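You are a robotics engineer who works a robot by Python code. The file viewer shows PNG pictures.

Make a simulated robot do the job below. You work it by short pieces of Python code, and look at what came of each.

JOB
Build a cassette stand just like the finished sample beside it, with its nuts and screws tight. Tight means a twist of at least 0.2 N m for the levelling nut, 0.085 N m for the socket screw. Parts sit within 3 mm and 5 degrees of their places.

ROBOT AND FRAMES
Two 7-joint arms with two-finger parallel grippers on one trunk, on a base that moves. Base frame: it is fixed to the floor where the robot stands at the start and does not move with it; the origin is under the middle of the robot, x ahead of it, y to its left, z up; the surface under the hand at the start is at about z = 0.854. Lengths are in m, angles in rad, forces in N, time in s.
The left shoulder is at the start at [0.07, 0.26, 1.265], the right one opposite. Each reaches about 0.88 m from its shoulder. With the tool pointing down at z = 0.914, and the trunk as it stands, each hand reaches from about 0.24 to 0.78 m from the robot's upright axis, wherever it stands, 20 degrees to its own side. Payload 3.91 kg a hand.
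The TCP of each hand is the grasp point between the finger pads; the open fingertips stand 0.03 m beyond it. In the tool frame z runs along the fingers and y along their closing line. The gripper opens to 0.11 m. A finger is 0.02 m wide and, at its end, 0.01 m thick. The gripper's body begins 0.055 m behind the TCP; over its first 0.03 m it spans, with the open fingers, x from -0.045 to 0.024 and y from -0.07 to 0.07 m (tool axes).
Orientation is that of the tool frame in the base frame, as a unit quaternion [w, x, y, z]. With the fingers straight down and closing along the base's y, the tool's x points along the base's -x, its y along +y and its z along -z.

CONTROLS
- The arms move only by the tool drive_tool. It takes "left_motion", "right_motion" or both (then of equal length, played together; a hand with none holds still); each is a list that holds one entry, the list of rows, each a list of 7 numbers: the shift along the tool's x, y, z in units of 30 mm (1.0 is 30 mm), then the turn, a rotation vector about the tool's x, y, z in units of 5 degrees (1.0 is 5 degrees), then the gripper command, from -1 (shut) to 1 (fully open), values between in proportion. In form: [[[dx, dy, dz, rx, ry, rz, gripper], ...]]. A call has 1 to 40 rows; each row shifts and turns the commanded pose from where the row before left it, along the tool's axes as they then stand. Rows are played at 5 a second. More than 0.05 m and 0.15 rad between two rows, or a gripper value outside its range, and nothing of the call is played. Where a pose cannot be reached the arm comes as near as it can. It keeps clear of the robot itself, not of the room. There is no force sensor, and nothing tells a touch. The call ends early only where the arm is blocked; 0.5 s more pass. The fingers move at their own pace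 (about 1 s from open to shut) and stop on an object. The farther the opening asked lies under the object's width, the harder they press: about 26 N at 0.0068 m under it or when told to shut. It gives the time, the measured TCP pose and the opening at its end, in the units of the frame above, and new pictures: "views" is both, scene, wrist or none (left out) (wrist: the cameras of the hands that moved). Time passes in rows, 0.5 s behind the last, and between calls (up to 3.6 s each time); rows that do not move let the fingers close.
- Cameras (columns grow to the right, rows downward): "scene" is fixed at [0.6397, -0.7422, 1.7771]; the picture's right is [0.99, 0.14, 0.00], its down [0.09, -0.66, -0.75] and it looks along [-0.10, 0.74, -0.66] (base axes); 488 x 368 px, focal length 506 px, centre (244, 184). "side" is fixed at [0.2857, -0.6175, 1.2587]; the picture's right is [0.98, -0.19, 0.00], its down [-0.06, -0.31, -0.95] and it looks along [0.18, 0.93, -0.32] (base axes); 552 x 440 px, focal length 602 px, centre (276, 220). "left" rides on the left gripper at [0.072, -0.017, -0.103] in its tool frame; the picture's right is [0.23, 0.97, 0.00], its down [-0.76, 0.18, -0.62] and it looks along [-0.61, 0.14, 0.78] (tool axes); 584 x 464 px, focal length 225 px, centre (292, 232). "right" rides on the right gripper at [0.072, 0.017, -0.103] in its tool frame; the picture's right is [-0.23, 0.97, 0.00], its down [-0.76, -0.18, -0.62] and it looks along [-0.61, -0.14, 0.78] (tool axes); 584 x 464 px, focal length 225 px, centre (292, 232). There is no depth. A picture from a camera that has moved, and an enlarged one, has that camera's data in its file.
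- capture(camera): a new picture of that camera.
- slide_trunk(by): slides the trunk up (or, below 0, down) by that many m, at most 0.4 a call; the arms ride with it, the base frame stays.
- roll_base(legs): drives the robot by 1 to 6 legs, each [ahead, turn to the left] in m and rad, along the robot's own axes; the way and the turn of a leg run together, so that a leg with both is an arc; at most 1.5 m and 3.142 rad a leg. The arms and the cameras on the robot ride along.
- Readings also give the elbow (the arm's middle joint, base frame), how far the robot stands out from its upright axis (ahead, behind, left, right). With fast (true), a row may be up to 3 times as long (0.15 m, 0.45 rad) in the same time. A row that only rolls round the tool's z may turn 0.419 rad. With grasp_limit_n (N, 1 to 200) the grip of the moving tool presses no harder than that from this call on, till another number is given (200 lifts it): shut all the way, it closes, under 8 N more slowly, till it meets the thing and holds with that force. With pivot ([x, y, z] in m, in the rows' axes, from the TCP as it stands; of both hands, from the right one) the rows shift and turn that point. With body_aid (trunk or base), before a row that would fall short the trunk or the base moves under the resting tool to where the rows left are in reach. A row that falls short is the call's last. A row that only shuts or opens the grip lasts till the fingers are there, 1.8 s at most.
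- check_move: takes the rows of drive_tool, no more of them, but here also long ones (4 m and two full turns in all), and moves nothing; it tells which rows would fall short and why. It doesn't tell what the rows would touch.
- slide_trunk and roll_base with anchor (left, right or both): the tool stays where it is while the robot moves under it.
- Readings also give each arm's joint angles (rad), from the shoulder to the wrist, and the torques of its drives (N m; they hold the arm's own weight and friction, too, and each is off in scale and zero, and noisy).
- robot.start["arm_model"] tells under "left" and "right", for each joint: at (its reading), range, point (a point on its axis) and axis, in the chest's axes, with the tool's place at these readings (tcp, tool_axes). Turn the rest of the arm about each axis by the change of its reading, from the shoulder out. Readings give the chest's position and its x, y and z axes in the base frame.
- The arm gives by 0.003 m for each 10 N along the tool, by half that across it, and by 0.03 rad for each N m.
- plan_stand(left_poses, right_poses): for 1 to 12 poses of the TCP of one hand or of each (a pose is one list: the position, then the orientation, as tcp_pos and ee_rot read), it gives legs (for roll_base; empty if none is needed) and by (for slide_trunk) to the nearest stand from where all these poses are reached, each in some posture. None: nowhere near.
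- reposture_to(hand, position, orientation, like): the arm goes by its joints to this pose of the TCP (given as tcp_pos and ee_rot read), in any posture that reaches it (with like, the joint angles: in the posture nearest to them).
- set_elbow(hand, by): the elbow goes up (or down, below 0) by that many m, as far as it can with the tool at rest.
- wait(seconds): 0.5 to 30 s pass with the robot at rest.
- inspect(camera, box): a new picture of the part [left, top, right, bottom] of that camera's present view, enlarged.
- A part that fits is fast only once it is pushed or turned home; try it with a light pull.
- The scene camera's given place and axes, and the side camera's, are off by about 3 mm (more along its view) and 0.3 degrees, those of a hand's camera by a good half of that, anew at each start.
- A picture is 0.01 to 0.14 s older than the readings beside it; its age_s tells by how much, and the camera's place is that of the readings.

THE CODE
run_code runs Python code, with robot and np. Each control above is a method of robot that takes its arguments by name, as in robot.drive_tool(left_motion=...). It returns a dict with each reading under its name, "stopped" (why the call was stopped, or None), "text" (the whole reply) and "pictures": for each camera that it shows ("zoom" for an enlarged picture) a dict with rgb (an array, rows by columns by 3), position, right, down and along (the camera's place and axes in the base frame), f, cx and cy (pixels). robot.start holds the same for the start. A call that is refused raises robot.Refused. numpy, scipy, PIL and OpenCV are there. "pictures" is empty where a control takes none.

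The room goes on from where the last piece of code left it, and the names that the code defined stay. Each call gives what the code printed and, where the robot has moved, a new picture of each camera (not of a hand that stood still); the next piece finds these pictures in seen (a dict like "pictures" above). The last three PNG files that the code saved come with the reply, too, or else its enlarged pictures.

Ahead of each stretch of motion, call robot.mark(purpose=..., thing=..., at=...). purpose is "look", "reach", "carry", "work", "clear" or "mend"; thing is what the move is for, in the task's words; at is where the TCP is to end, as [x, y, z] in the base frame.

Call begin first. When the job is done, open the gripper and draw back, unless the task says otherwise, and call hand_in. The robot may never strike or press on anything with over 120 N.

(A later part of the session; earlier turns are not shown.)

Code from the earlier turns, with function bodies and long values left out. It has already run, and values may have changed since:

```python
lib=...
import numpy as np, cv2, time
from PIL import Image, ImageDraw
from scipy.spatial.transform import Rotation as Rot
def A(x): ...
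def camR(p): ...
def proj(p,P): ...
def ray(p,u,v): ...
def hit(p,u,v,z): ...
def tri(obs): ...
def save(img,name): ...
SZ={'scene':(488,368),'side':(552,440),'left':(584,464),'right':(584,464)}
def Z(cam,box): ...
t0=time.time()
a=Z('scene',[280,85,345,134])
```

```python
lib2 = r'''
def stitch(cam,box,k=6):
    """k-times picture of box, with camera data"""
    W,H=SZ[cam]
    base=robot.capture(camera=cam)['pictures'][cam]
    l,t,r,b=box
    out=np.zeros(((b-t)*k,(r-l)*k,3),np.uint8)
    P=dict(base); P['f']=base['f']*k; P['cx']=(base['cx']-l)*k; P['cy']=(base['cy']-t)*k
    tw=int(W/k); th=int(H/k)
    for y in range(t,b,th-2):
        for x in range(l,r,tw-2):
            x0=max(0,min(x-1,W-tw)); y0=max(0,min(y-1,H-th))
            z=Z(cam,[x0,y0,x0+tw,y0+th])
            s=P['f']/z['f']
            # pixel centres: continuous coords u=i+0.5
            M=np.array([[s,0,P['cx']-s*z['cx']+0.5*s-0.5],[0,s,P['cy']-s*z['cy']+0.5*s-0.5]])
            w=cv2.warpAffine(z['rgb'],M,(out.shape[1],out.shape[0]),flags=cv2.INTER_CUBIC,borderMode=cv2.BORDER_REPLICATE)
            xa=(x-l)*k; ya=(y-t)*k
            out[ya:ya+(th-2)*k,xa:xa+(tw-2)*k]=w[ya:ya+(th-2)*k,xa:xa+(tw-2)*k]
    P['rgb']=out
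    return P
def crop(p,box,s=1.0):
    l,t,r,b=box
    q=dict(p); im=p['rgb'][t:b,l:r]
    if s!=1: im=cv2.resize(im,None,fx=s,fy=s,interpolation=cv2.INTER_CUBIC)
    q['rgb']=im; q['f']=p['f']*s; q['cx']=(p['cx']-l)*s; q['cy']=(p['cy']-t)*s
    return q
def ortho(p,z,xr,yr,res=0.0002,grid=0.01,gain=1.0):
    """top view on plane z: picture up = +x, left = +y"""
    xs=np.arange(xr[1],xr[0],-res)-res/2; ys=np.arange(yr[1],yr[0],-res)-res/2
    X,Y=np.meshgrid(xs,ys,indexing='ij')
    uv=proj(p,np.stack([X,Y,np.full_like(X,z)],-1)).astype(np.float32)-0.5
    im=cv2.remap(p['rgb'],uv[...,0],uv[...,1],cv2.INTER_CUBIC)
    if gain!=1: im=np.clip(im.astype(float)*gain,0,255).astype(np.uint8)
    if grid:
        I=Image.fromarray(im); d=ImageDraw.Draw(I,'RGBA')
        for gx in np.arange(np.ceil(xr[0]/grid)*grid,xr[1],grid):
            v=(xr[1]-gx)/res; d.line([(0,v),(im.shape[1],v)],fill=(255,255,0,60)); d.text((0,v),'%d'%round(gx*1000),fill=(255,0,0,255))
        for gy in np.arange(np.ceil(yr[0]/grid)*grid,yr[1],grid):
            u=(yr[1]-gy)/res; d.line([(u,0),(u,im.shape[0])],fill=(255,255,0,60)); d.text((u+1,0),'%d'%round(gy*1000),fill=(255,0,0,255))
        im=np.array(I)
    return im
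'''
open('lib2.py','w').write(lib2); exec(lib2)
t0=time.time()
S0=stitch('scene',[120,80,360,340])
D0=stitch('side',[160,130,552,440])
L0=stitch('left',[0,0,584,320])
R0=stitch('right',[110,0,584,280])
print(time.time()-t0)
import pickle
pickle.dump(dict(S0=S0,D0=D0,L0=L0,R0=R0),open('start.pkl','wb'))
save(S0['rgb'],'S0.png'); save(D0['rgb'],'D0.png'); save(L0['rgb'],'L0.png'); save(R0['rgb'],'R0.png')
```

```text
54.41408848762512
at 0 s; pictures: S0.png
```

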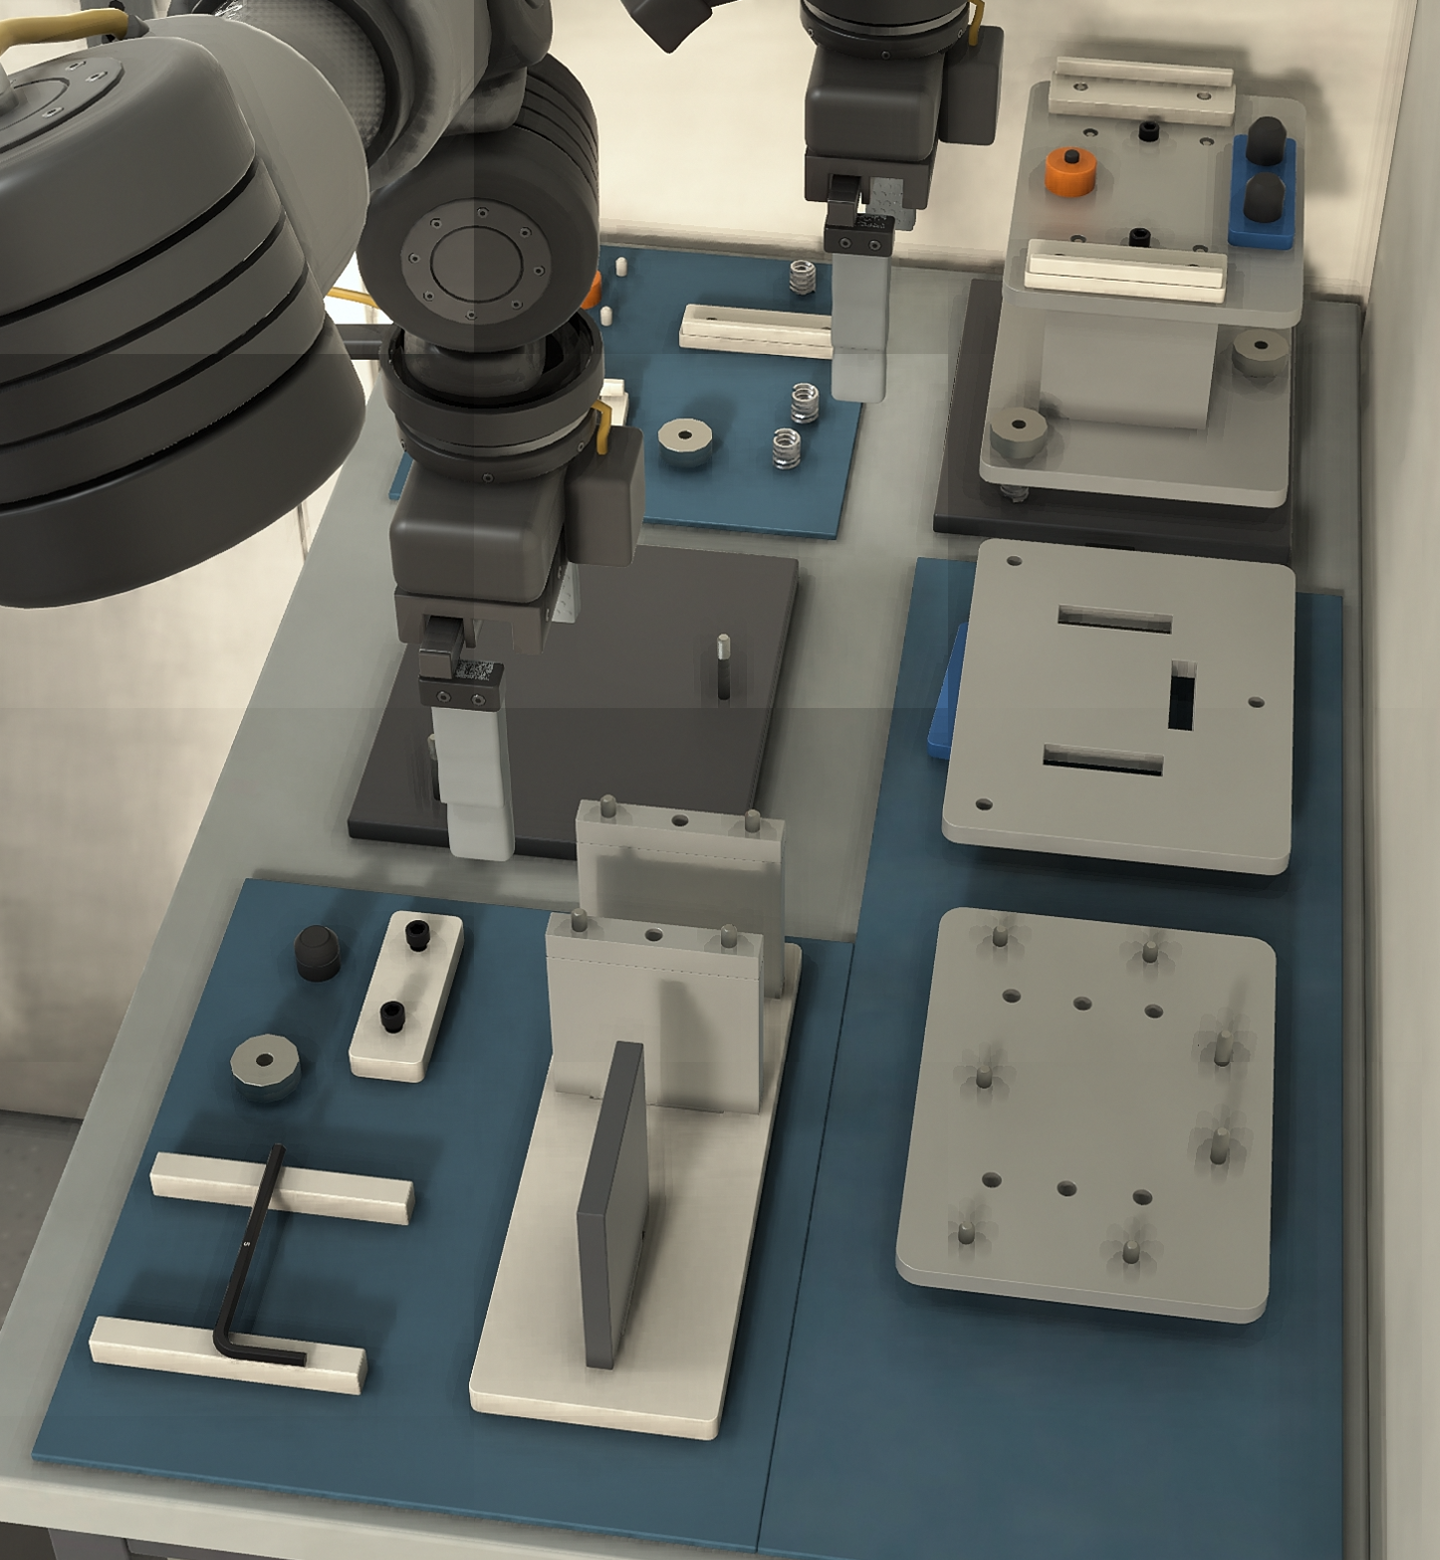

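View /workdir/runs/start0/D0.png

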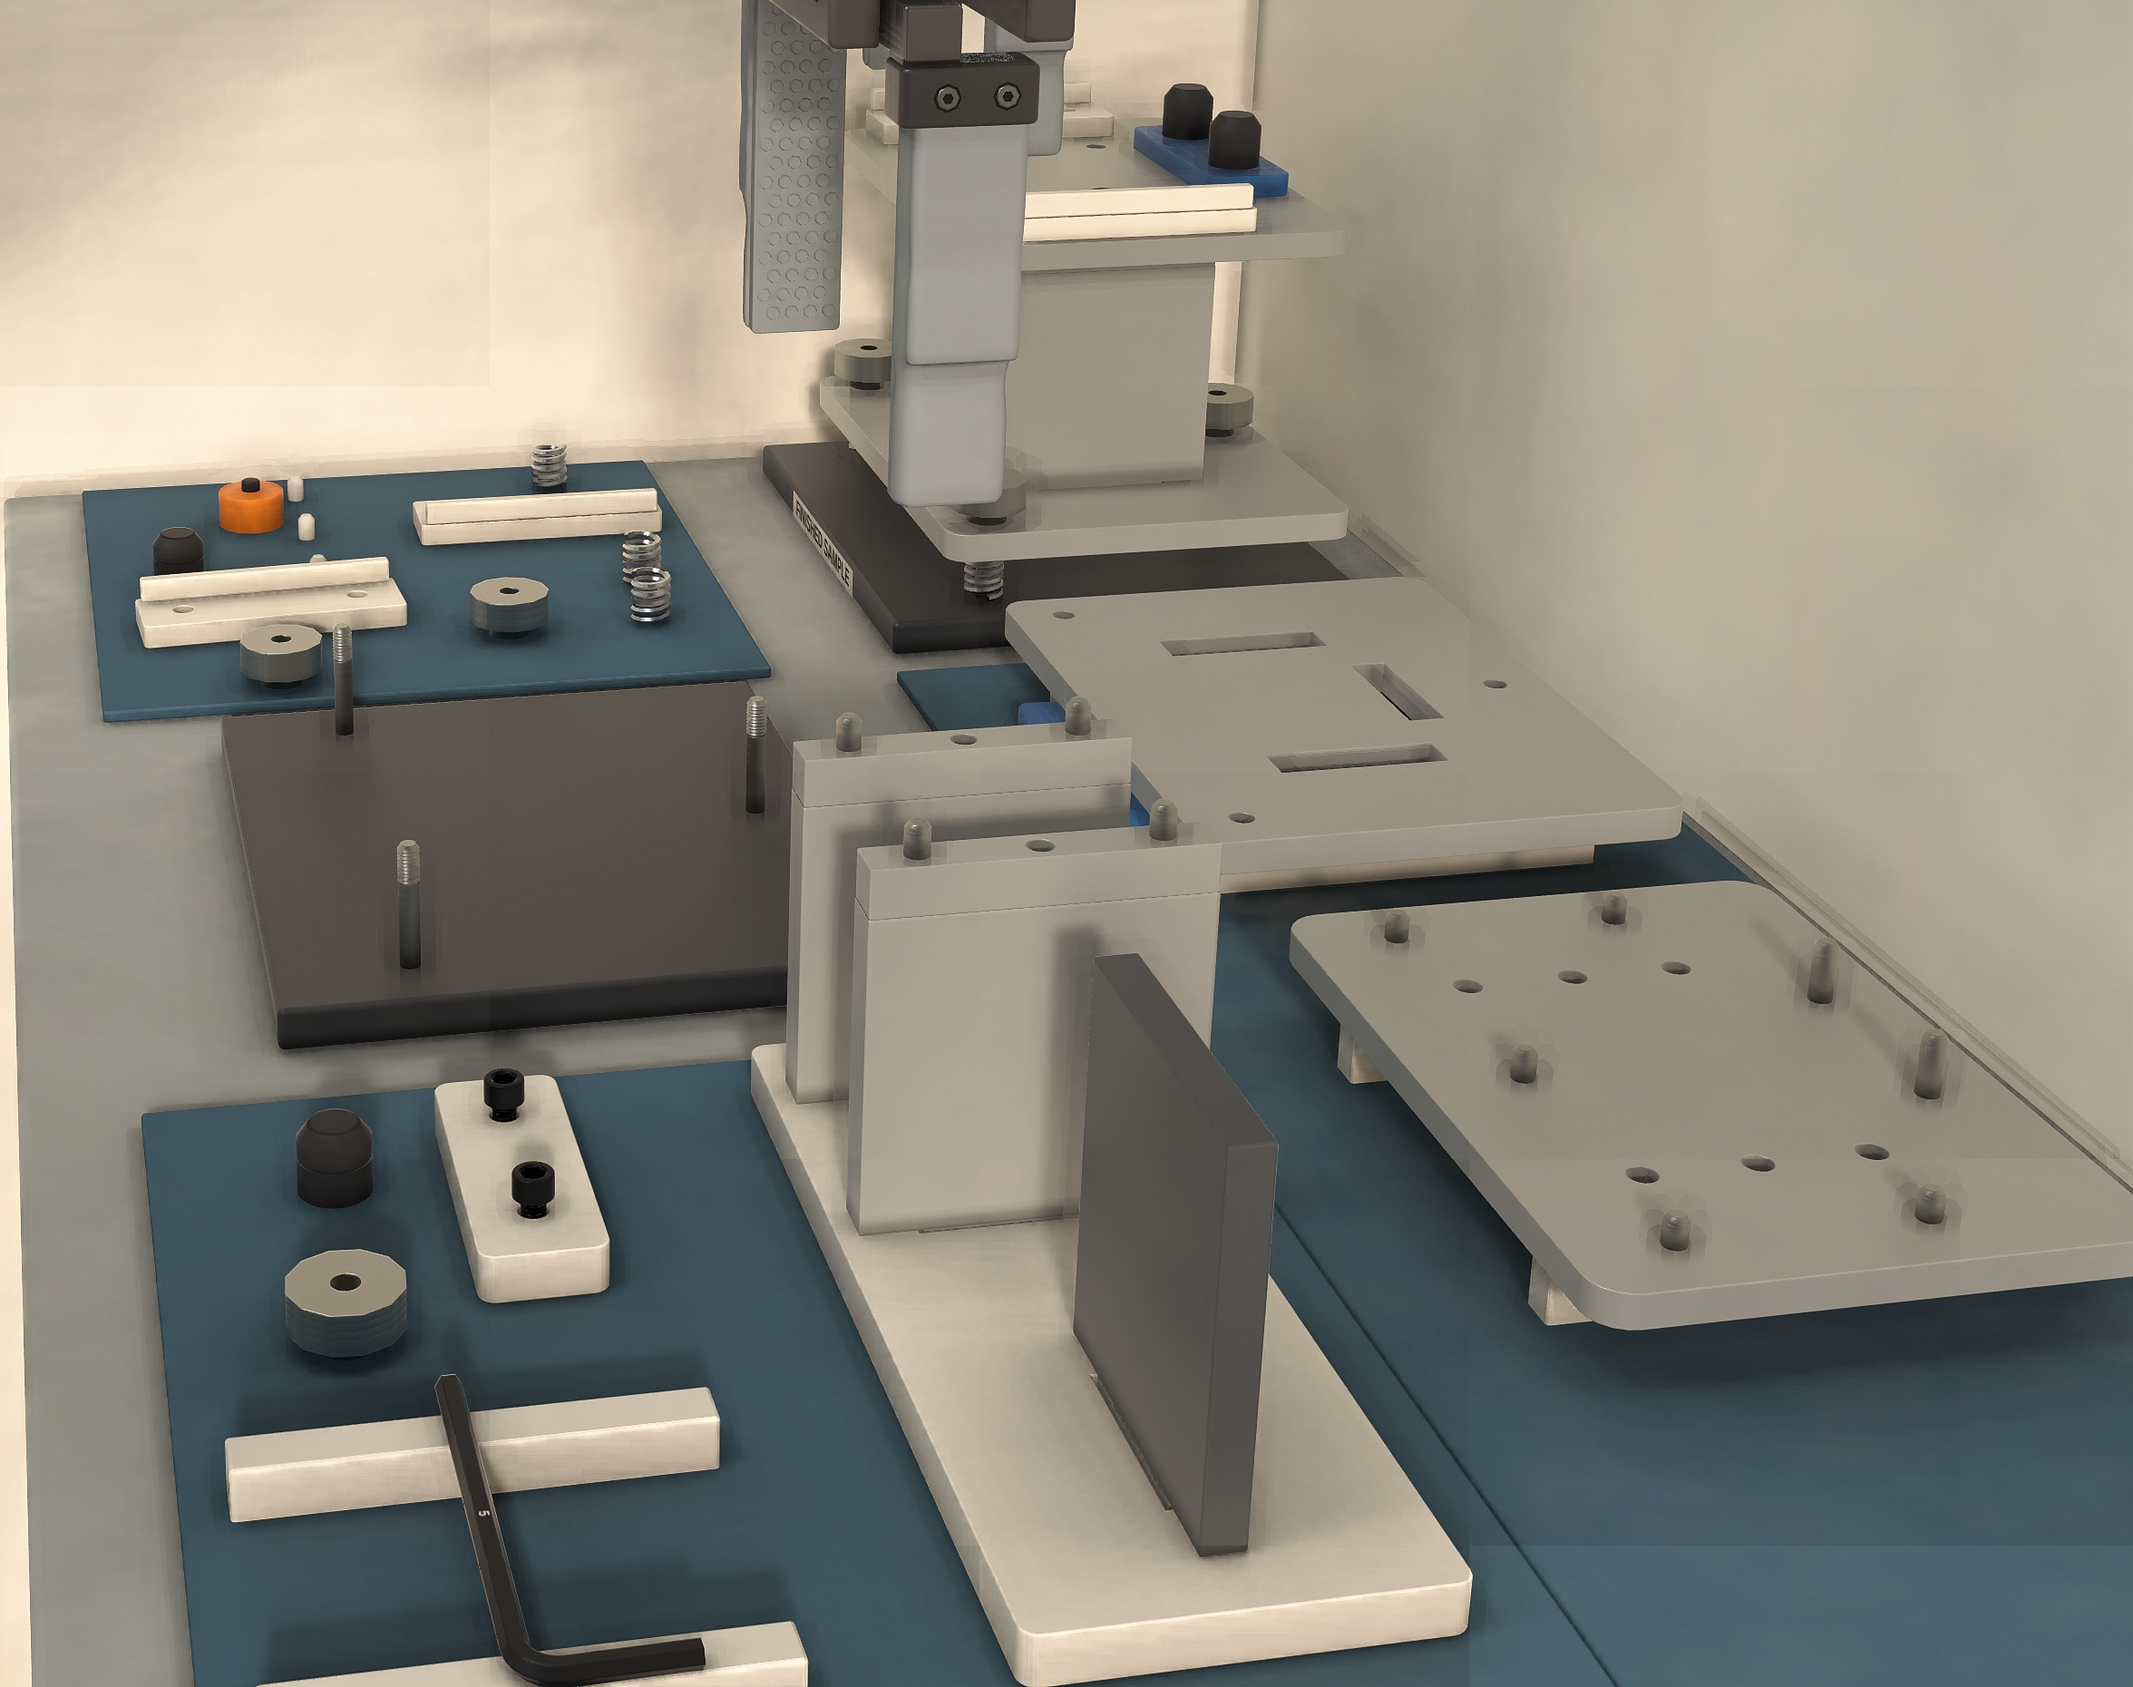

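View /workdir/runs/start0/L0.png

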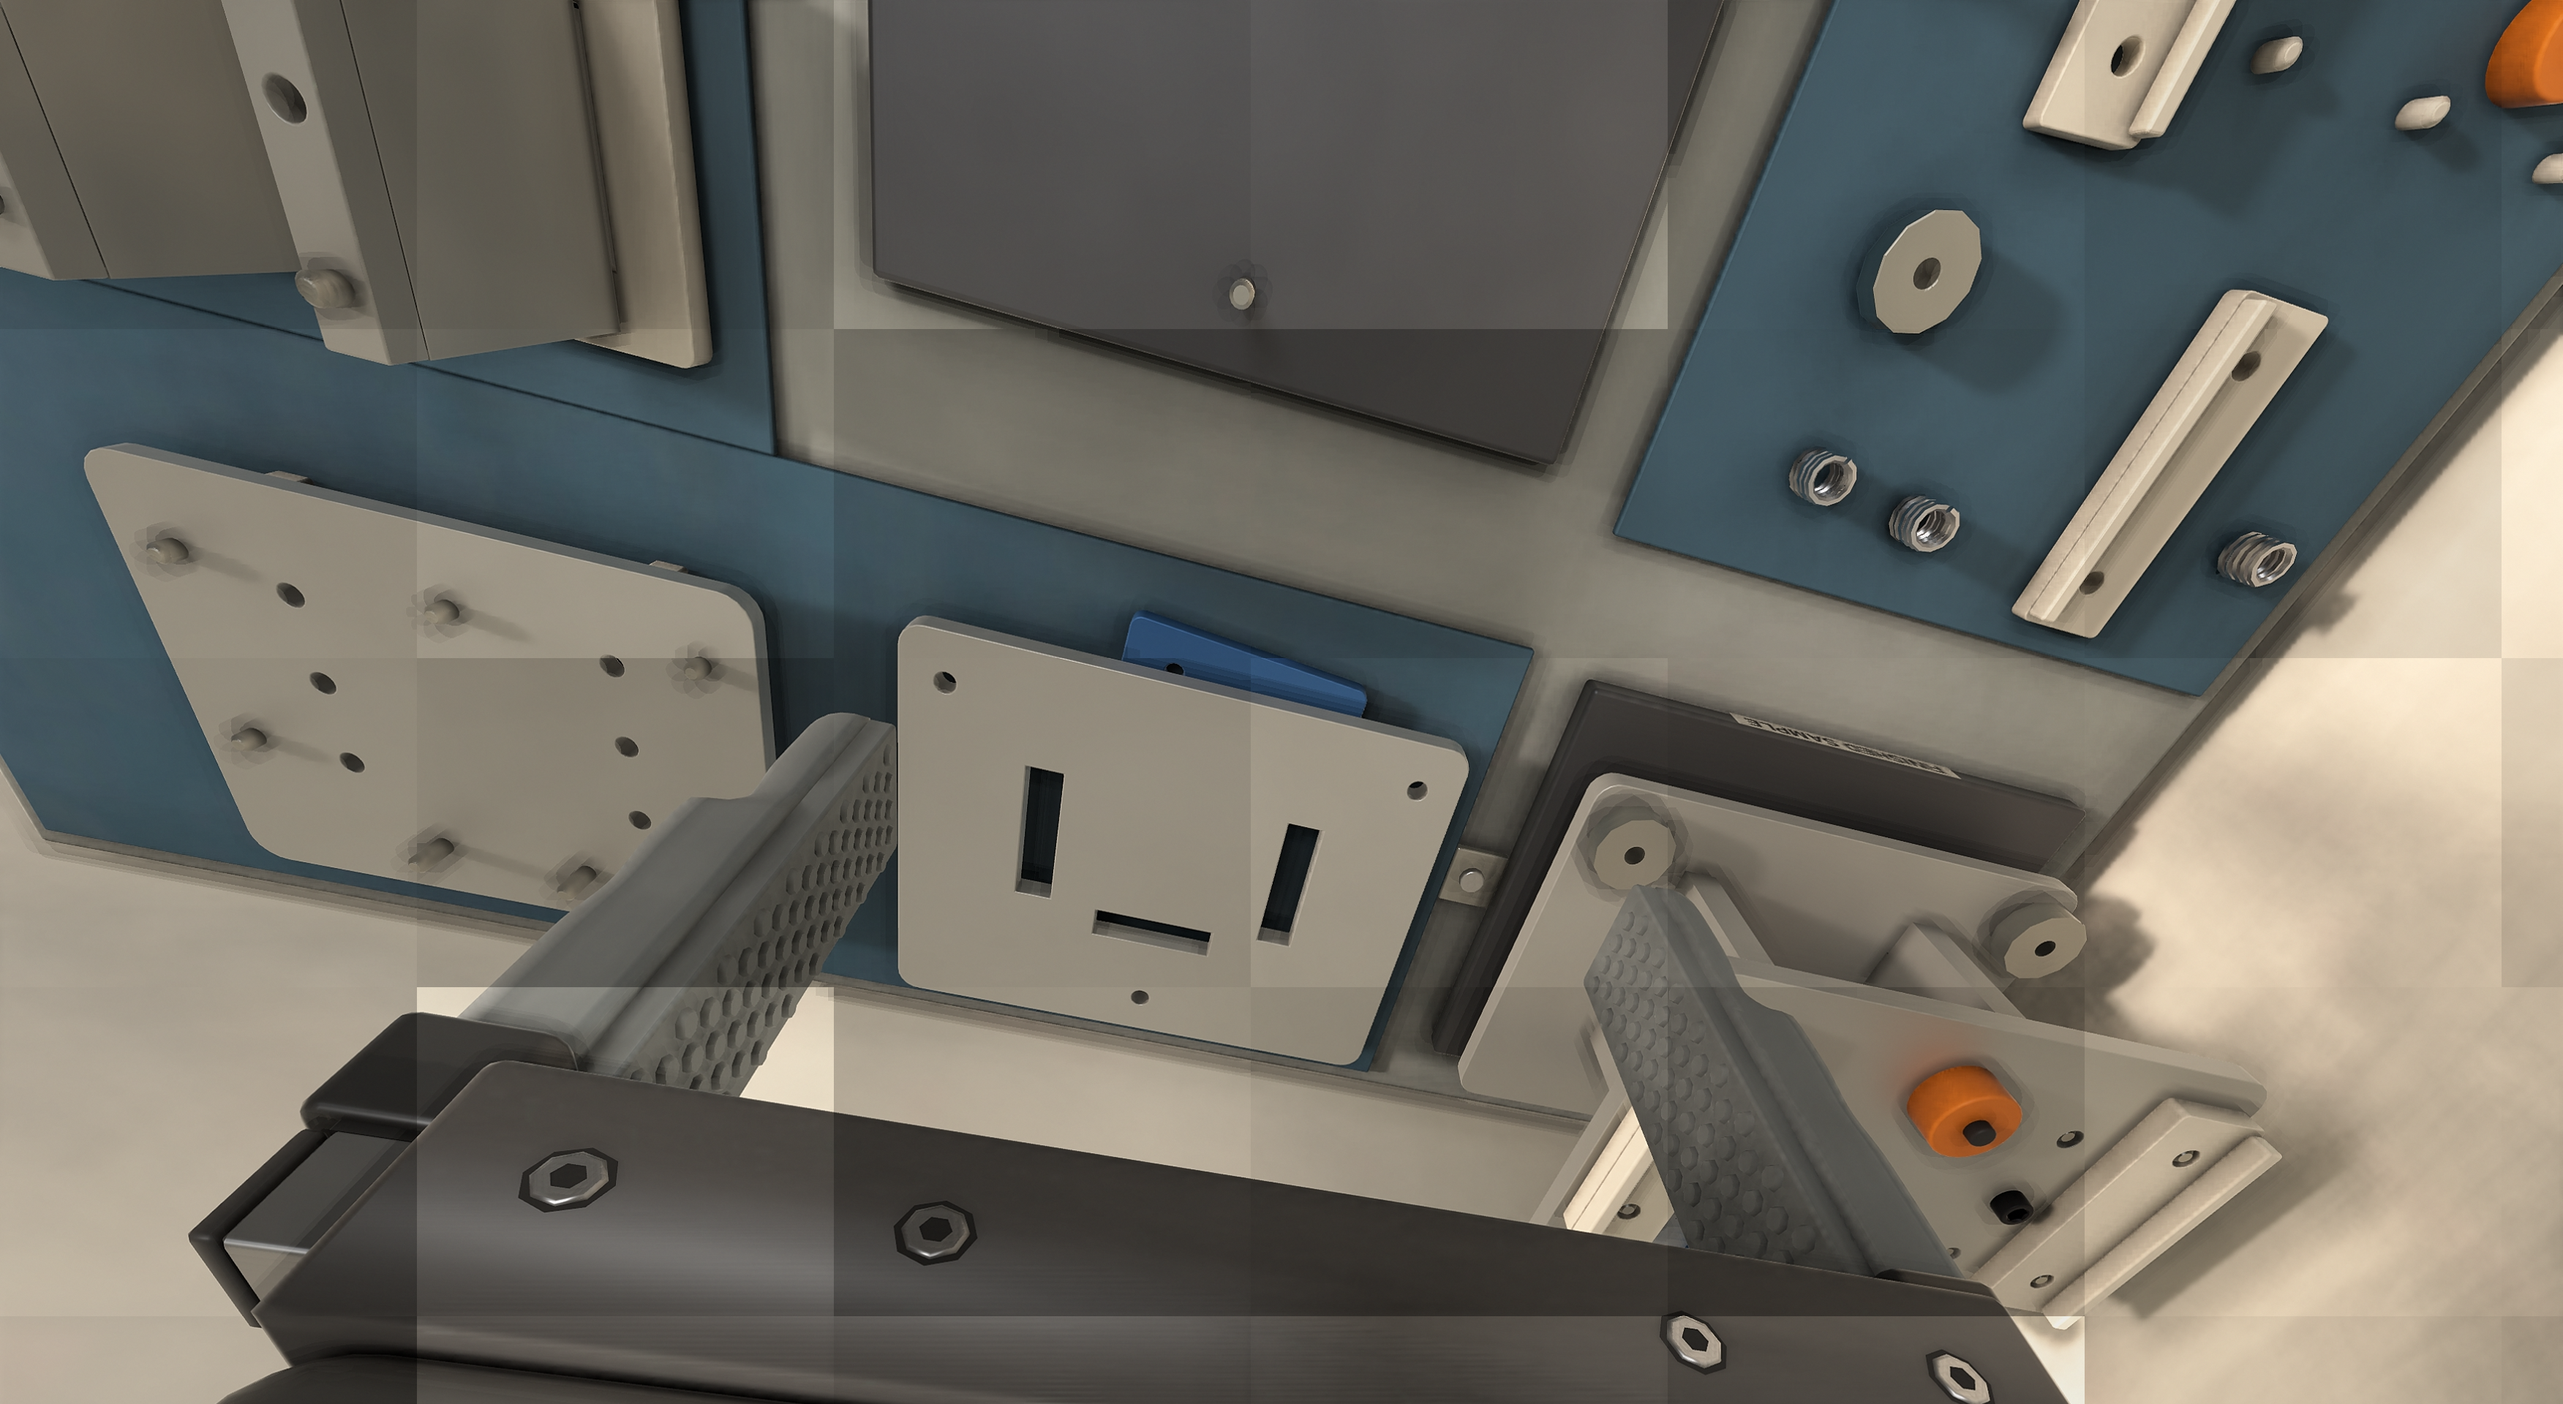

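View /workdir/runs/start0/R0.png

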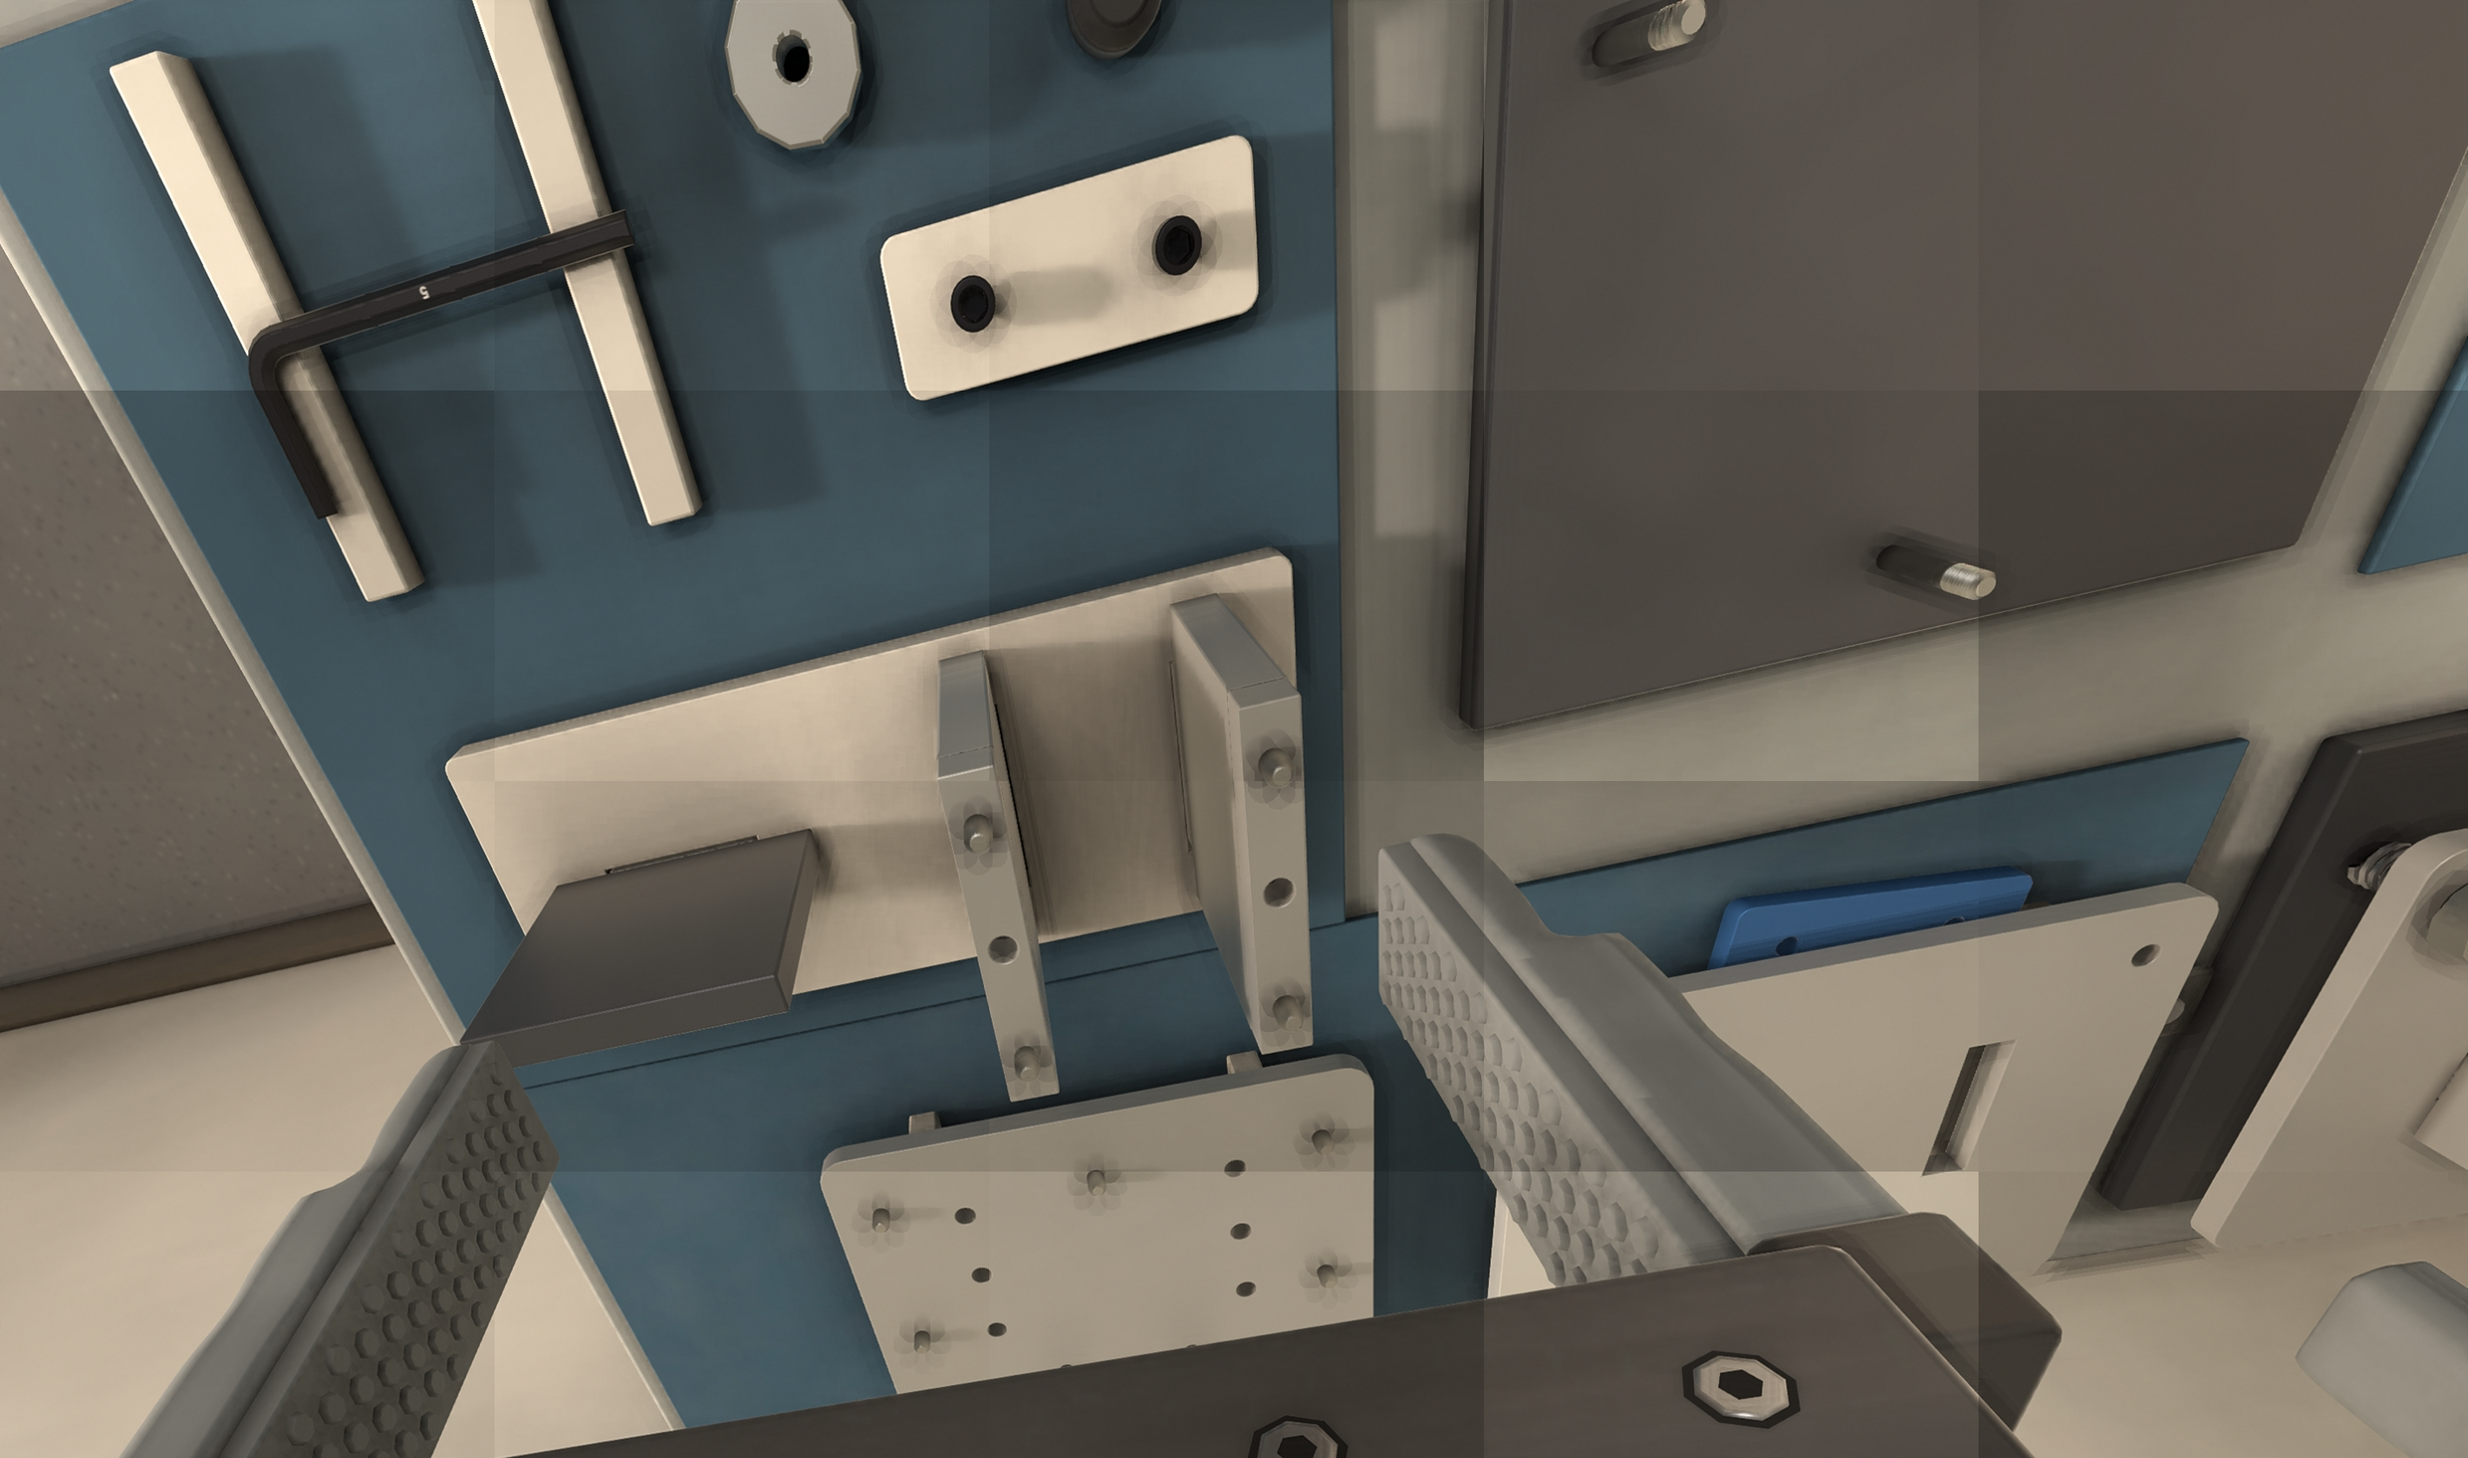

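```python
sc={'S':1.0,'D':2352/2160,'L':3504/2576,'R':2844/2513}
P0={'S':S0,'D':D0,'L':L0,'R':R0}
obs={
'H1':dict(S=(1014,561),D=(1077,623),L=(1424,795),R=(2184,972)),
'H2':dict(S=(984,804),D=(1257,828),L=(949,686)),
'H3':dict(S=(1256,702),D=(1513,692),L=(1145,1002)),
'T1':dict(S=(1011,996),D=(1486,998),L=(615,670),R=(1257,1189)),
'T2':dict(S=(1082,1003),D=(1592,989),L=(629,751),R=(1263,1253)),
'T3':dict(S=(1153,1011),D=(1697,980),L=(643,824),R=(1268,1312)),
'T4':dict(S=(991,1180),D=(1663,1189),L=(292,598),R=(982,1237)),
'T5':dict(S=(1066,1188),D=(1780,1178),L=(324,687),R=(999,1297)),
'T6':dict(S=(1142,1197),D=(1895,1166),L=(354,766),R=(1015,1353)),
'W1':dict(S=(680,820),D=(975,748),L=(287,99),R=(1301,908)),
'W2':dict(S=(653,935),D=(1053,856),R=(1021,966)),
'studF':dict(S=(723,638),D=(766,708),L=(1247,296),R=(2019,594)),
'studR':dict(D=(413,854),R=(1721,17)),
'nutA':dict(S=(685,435),D=(515,598),L=(1936,275)),
'nutR':dict(S=(264,1060),D=(349,1298),R=(806,58)),
'sNutR':dict(S=(1018,425),L=(1642,860)),
'sNutL':dict(D=(880,352),L=(2055,953)),
'sNutF':dict(S=(1260,345),D=(1233,398)),
'scr1':dict(S=(417,928),D=(510,1090),R=(1200,250)),
'scr2':dict(S=(392,1010),D=(540,1185),R=(990,310)),
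'sOr':dict(S=(1072,153),L=(1992,1141)),
'sScrL':dict(S=(1149,126),L=(2028,1220)),
'sRailL1':dict(S=(1080,87),L=(2197,1164)),
'sRailL2':dict(S=(1204,96),L=(2052,1288)),
'sW1':dict(S=(1090,132),L=(2080,1145)),
'matLc':dict(S=(836,536),D=(779,680),L=(1622,537),R=(2402,581)),
'matFc':dict(S=(917,559),D=(909,681),L=(1540,654),R=(2289,753)),
'matRc':dict(S=(853,942),L=(779,457),R=(1369,937)),
'matRn':dict(S=(246,879),D=(144,1129)),
'key5':dict(S=(246,1243),D=(490,1532),R=(432,297)),
}
for k,o in obs.items():
    X,e=tri([(P0[c],u*sc[c],v*sc[c]) for c,(u,v) in o.items()])
    print(k,np.round(X*1000,1),list(o),e)
```

```text
H1 [615.6 321.9 882.3] ['S', 'D', 'L', 'R'] [4.04, 3.53, 2.42, 1.31]
H2 [614.8 162.9 882.3] ['S', 'D', 'L'] [3.53, 3.19, 1.78]
H3 [726.4 241.4 882.8] ['S', 'D', 'L'] [3.81, 2.84, 1.75]
T1 [633.8  58.8 880.9] ['S', 'D', 'L', 'R'] [2.86, 3.35, 2.39, 1.33]
T2 [661.5  58.6 881. ] ['S', 'D', 'L', 'R'] [2.64, 3.04, 2.29, 1.3]
T3 [689.4  58.4 880.9] ['S', 'D', 'L', 'R'] [2.63, 2.9, 2.26, 1.32]
T4 [632.9 -32.9 880.9] ['S', 'D', 'L', 'R'] [2.27, 3.06, 2.34, 1.59]
T5 [660.7 -33.1 880.9] ['S', 'D', 'L', 'R'] [2.07, 2.77, 2.42, 1.59]
T6 [688.7 -33.1 880.8] ['S', 'D', 'L', 'R'] [2.18, 2.76, 2.23, 1.47]
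W1 [502.4  63.6 955.6] ['S', 'D', 'L', 'R'] [2.89, 3.69, 1.96, 0.95]
W2 [500.9   2.7 956.5] ['S', 'D', 'R'] [3.09, 2.83, 0.56]
studF [493.6 235.4 896.7] ['S', 'D', 'L', 'R'] [4.04, 4.23, 2.19, 1.59]
studR [379.8 152.9 902.7] ['D', 'R'] [0.11, 0.11]
nutA [449.7 410.1 870.2] ['S', 'D', 'L'] [5.08, 4.32, 2.11]
nutR [346.1  -4.9 870.8] ['S', 'D', 'R'] [4.19, 3.16, 1.41]
sNutR [613.3 395.9 900.7] ['S', 'L'] [2.74, 2.74]
sNutL [611.2 549.4 911.4] ['D', 'L'] [1.03, 1.03]
sNutF [720.5 462.5 910.4] ['S', 'D'] [2.98, 2.98]
scr1 [392.   65.3 877.7] ['S', 'D', 'R'] [4.08, 3.23, 1.18]
scr2 [391.8  21.4 877.6] ['S', 'D', 'R'] [4.07, 3.29, 1.18]
sOr [ 625.6  472.5 1004.5] ['S', 'L'] [2.74, 2.74]
sScrL [660.3 516.9 994.9] ['S', 'L'] [3.04, 3.04]
sRailL1 [625.5 543.2 997.7] ['S', 'L'] [3.26, 3.26]
sRailL2 [685.2 543.3 997.6] ['S', 'L'] [3.12, 3.12]
sW1 [632.7 516.9 989.1] ['S', 'L'] [3.08, 3.08]
matLc [529.  363.4 852.5] ['S', 'D', 'L', 'R'] [3.94, 4.35, 2.58, 2.21]
matFc [569.3 351.4 854. ] ['S', 'D', 'L', 'R'] [4.66, 3.97, 2.44, 1.48]
matRc [568.1 103.1 850. ] ['S', 'L', 'R'] [0.96, 1.57, 0.65]
matRn [309.6  98.8 858.5] ['S', 'D'] [3.95, 3.95]
key5 [362.8 -92.9 872.9] ['S', 'D', 'R'] [3.56, 2.75, 1.19]
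at 0 s; pictures: none, as the robot has not moved
```

```python
lib3=r'''
from scipy.optimize import least_squares
CAL={c:np.zeros(6) for c in ['scene','side','left','right']}
def corr(p,cam=None,c=None):
    cam=cam or p['cam']
    c=CAL[cam] if c is None else c
    R=camR(p); U,_,Vt=np.linalg.svd(R); R=U@Vt
    q=dict(p); q['position']=A(p['position'])+c[:3]@R
    R2=Rot.from_rotvec(c[3:6]).as_matrix().T@R
    q['right'],q['down'],q['along']=R2
    return q
'''
open('lib3.py','w').write(lib3); exec(lib3)
S0['cam']='scene';D0['cam']='side';L0['cam']='left';R0['cam']='right'
use=[k for k in obs if k not in('sOr','sScrL','scr1','scr2')]
cams=['scene','side','left','right']
X0=np.array([tri([(P0[c],u*sc[c],v*sc[c]) for c,(u,v) in obs[k].items()])[0] for k in use])
def res(x):
    C={c:x[6*i:6*i+6] for i,c in enumerate(cams)}; X=x[24:].reshape(-1,3); r=[]
    Q={k:corr(p,c=C[p['cam']]) for k,p in P0.items()}
    for k,Xk in zip(use,X):
        for c,(u,v) in obs[k].items():
            r+=list((proj(Q[c],Xk)-A([u,v])*sc[c])/1.5)
    for c in cams:
        s=1 if c in('scene','side') else 0.55
        r+=list(C[c]/(s*A([.003,.003,.005,.005,.005,.005])))
    ix={k:i for i,k in enumerate(use)}
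    for grp in (['H1','H2','H3'],['T1','T2','T3','T4','T5','T6'],['W1','W2'],['matLc','matFc','matRc','matRn'],['studF','studR'],['nutA','nutR'],['sNutR','sNutL','sNutF']):
        z=A([X[ix[g],2] for g in grp]); r+=list((z-z.mean())/0.0003)
    return A(r)
sol=least_squares(res,np.r_[np.zeros(24),X0.ravel()],loss='soft_l1',x_scale=0.001)
for i,c in enumerate(cams):
    CAL[c]=sol.x[6*i:6*i+6]; print(c,np.round(CAL[c][:3]*1000,2),np.round(np.degrees(CAL[c][3:]),3))
print(np.sqrt(np.mean(sol.fun**2)))
Q0={k:corr(p) for k,p in P0.items()}
for k,o in obs.items():
    X,e=tri([(Q0[c],u*sc[c],v*sc[c]) for c,(u,v) in o.items()])
    print(k,np.round(X*1000,1),list(o),e)
```

```text
scene [ 1.51 -1.08 -3.78] [ 0.167 -0.096  0.185]
side [ 0.51 -0.3   1.15] [-0.161  0.05  -0.171]
left [-0.56 -1.5  -1.62] [ 0.06  -0.066  0.008]
right [0.83 0.1  0.97] [-0.079  0.106  0.174]
0.37105165631785125
H1 [615.3 321.5 883.6] ['S', 'D', 'L', 'R'] [0.03, 0.16, 0.02, 0.17]
H2 [613.9 162.4 883.5] ['S', 'D', 'L'] [0.21, 0.15, 0.11]
H3 [725.8 240.9 883.5] ['S', 'D', 'L'] [0.25, 0.14, 0.22]
T1 [632.9  58.8 882.4] ['S', 'D', 'L', 'R'] [0.19, 0.13, 0.14, 0.01]
T2 [660.7  58.6 882.5] ['S', 'D', 'L', 'R'] [0.03, 0.06, 0.09, 0.07]
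T3 [688.5  58.3 882.3] ['S', 'D', 'L', 'R'] [0.1, 0.11, 0.12, 0.08]
T4 [632.  -32.6 882.3] ['S', 'D', 'L', 'R'] [0.03, 0.12, 0.04, 0.12]
T5 [659.8 -32.8 882.3] ['S', 'D', 'L', 'R'] [0.16, 0.14, 0.19, 0.2]
T6 [687.7 -33.  882.2] ['S', 'D', 'L', 'R'] [0.03, 0.04, 0.09, 0.03]
W1 [501.8  64.  957.2] ['S', 'D', 'L', 'R'] [0.09, 0.15, 0.06, 0.14]
W2 [501.2   4.3 956.9] ['S', 'D', 'R'] [0.23, 0.06, 0.25]
studF [493.2 235.  898.5] ['S', 'D', 'L', 'R'] [0.2, 0.16, 0.04, 0.17]
studR [381.5 156.1 898.8] ['D', 'R'] [0.07, 0.07]
nutA [449.  410.4 870.8] ['S', 'D', 'L'] [0.16, 0.09, 0.09]
nutR [346.4  -2.9 870.6] ['S', 'D', 'R'] [0.14, 0.1, 0.07]
sNutR [610.9 393.1 906.9] ['S', 'L'] [0.19, 0.19]
sNutL [612.4 552.6 906.9] ['D', 'L'] [0.13, 0.13]
sNutF [722.8 471.4 907.1] ['S', 'D'] [0.2, 0.2]
scr1 [392.4  67.3 877.6] ['S', 'D', 'R'] [0.12, 0.1, 0.12]
scr2 [392.1  23.3 877.6] ['S', 'D', 'R'] [0.27, 0.21, 0.1]
sOr [ 624.6  473.1 1006.7] ['S', 'L'] [0.39, 0.39]
sScrL [659.7 518.5 996.4] ['S', 'L'] [0.1, 0.1]
sRailL1 [625.  546.1 998.7] ['S', 'L'] [0.07, 0.07]
sRailL2 [685.  545.8 998.6] ['S', 'L'] [0.02, 0.02]
sW1 [631.9 518.2 990.9] ['S', 'L'] [0.11, 0.11]
matLc [528.8 362.9 854. ] ['S', 'D', 'L', 'R'] [0.59, 0.29, 0.12, 0.7]
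matFc [569.  351.  855.4] ['S', 'D', 'L', 'R'] [0.42, 0.1, 0.06, 0.36]
matRc [566.1 103.4 855.3] ['S', 'L', 'R'] [0.13, 0.17, 0.25]
matRn [308.6 105.2 855.2] ['S', 'D'] [0.14, 0.14]
key5 [363.  -91.  872.7] ['S', 'D', 'R'] [0.15, 0.13, 0.02]
at 0 s; pictures: none, as the robot has not moved
```

```python
save(ortho(Q0['S'],0.8835,(0.57,0.77),(0.13,0.36),res=0.00025),'o1.png')
save(ortho(Q0['S'],0.8823,(0.57,0.77),(-0.11,0.13),res=0.00025),'o2.png')
save(ortho(Q0['S'],0.9908,(0.57,0.77),(0.36,0.59),res=0.00025),'o3.png')
```

```text
at 0 s; pictures: o1.png, o2.png, o3.png
```

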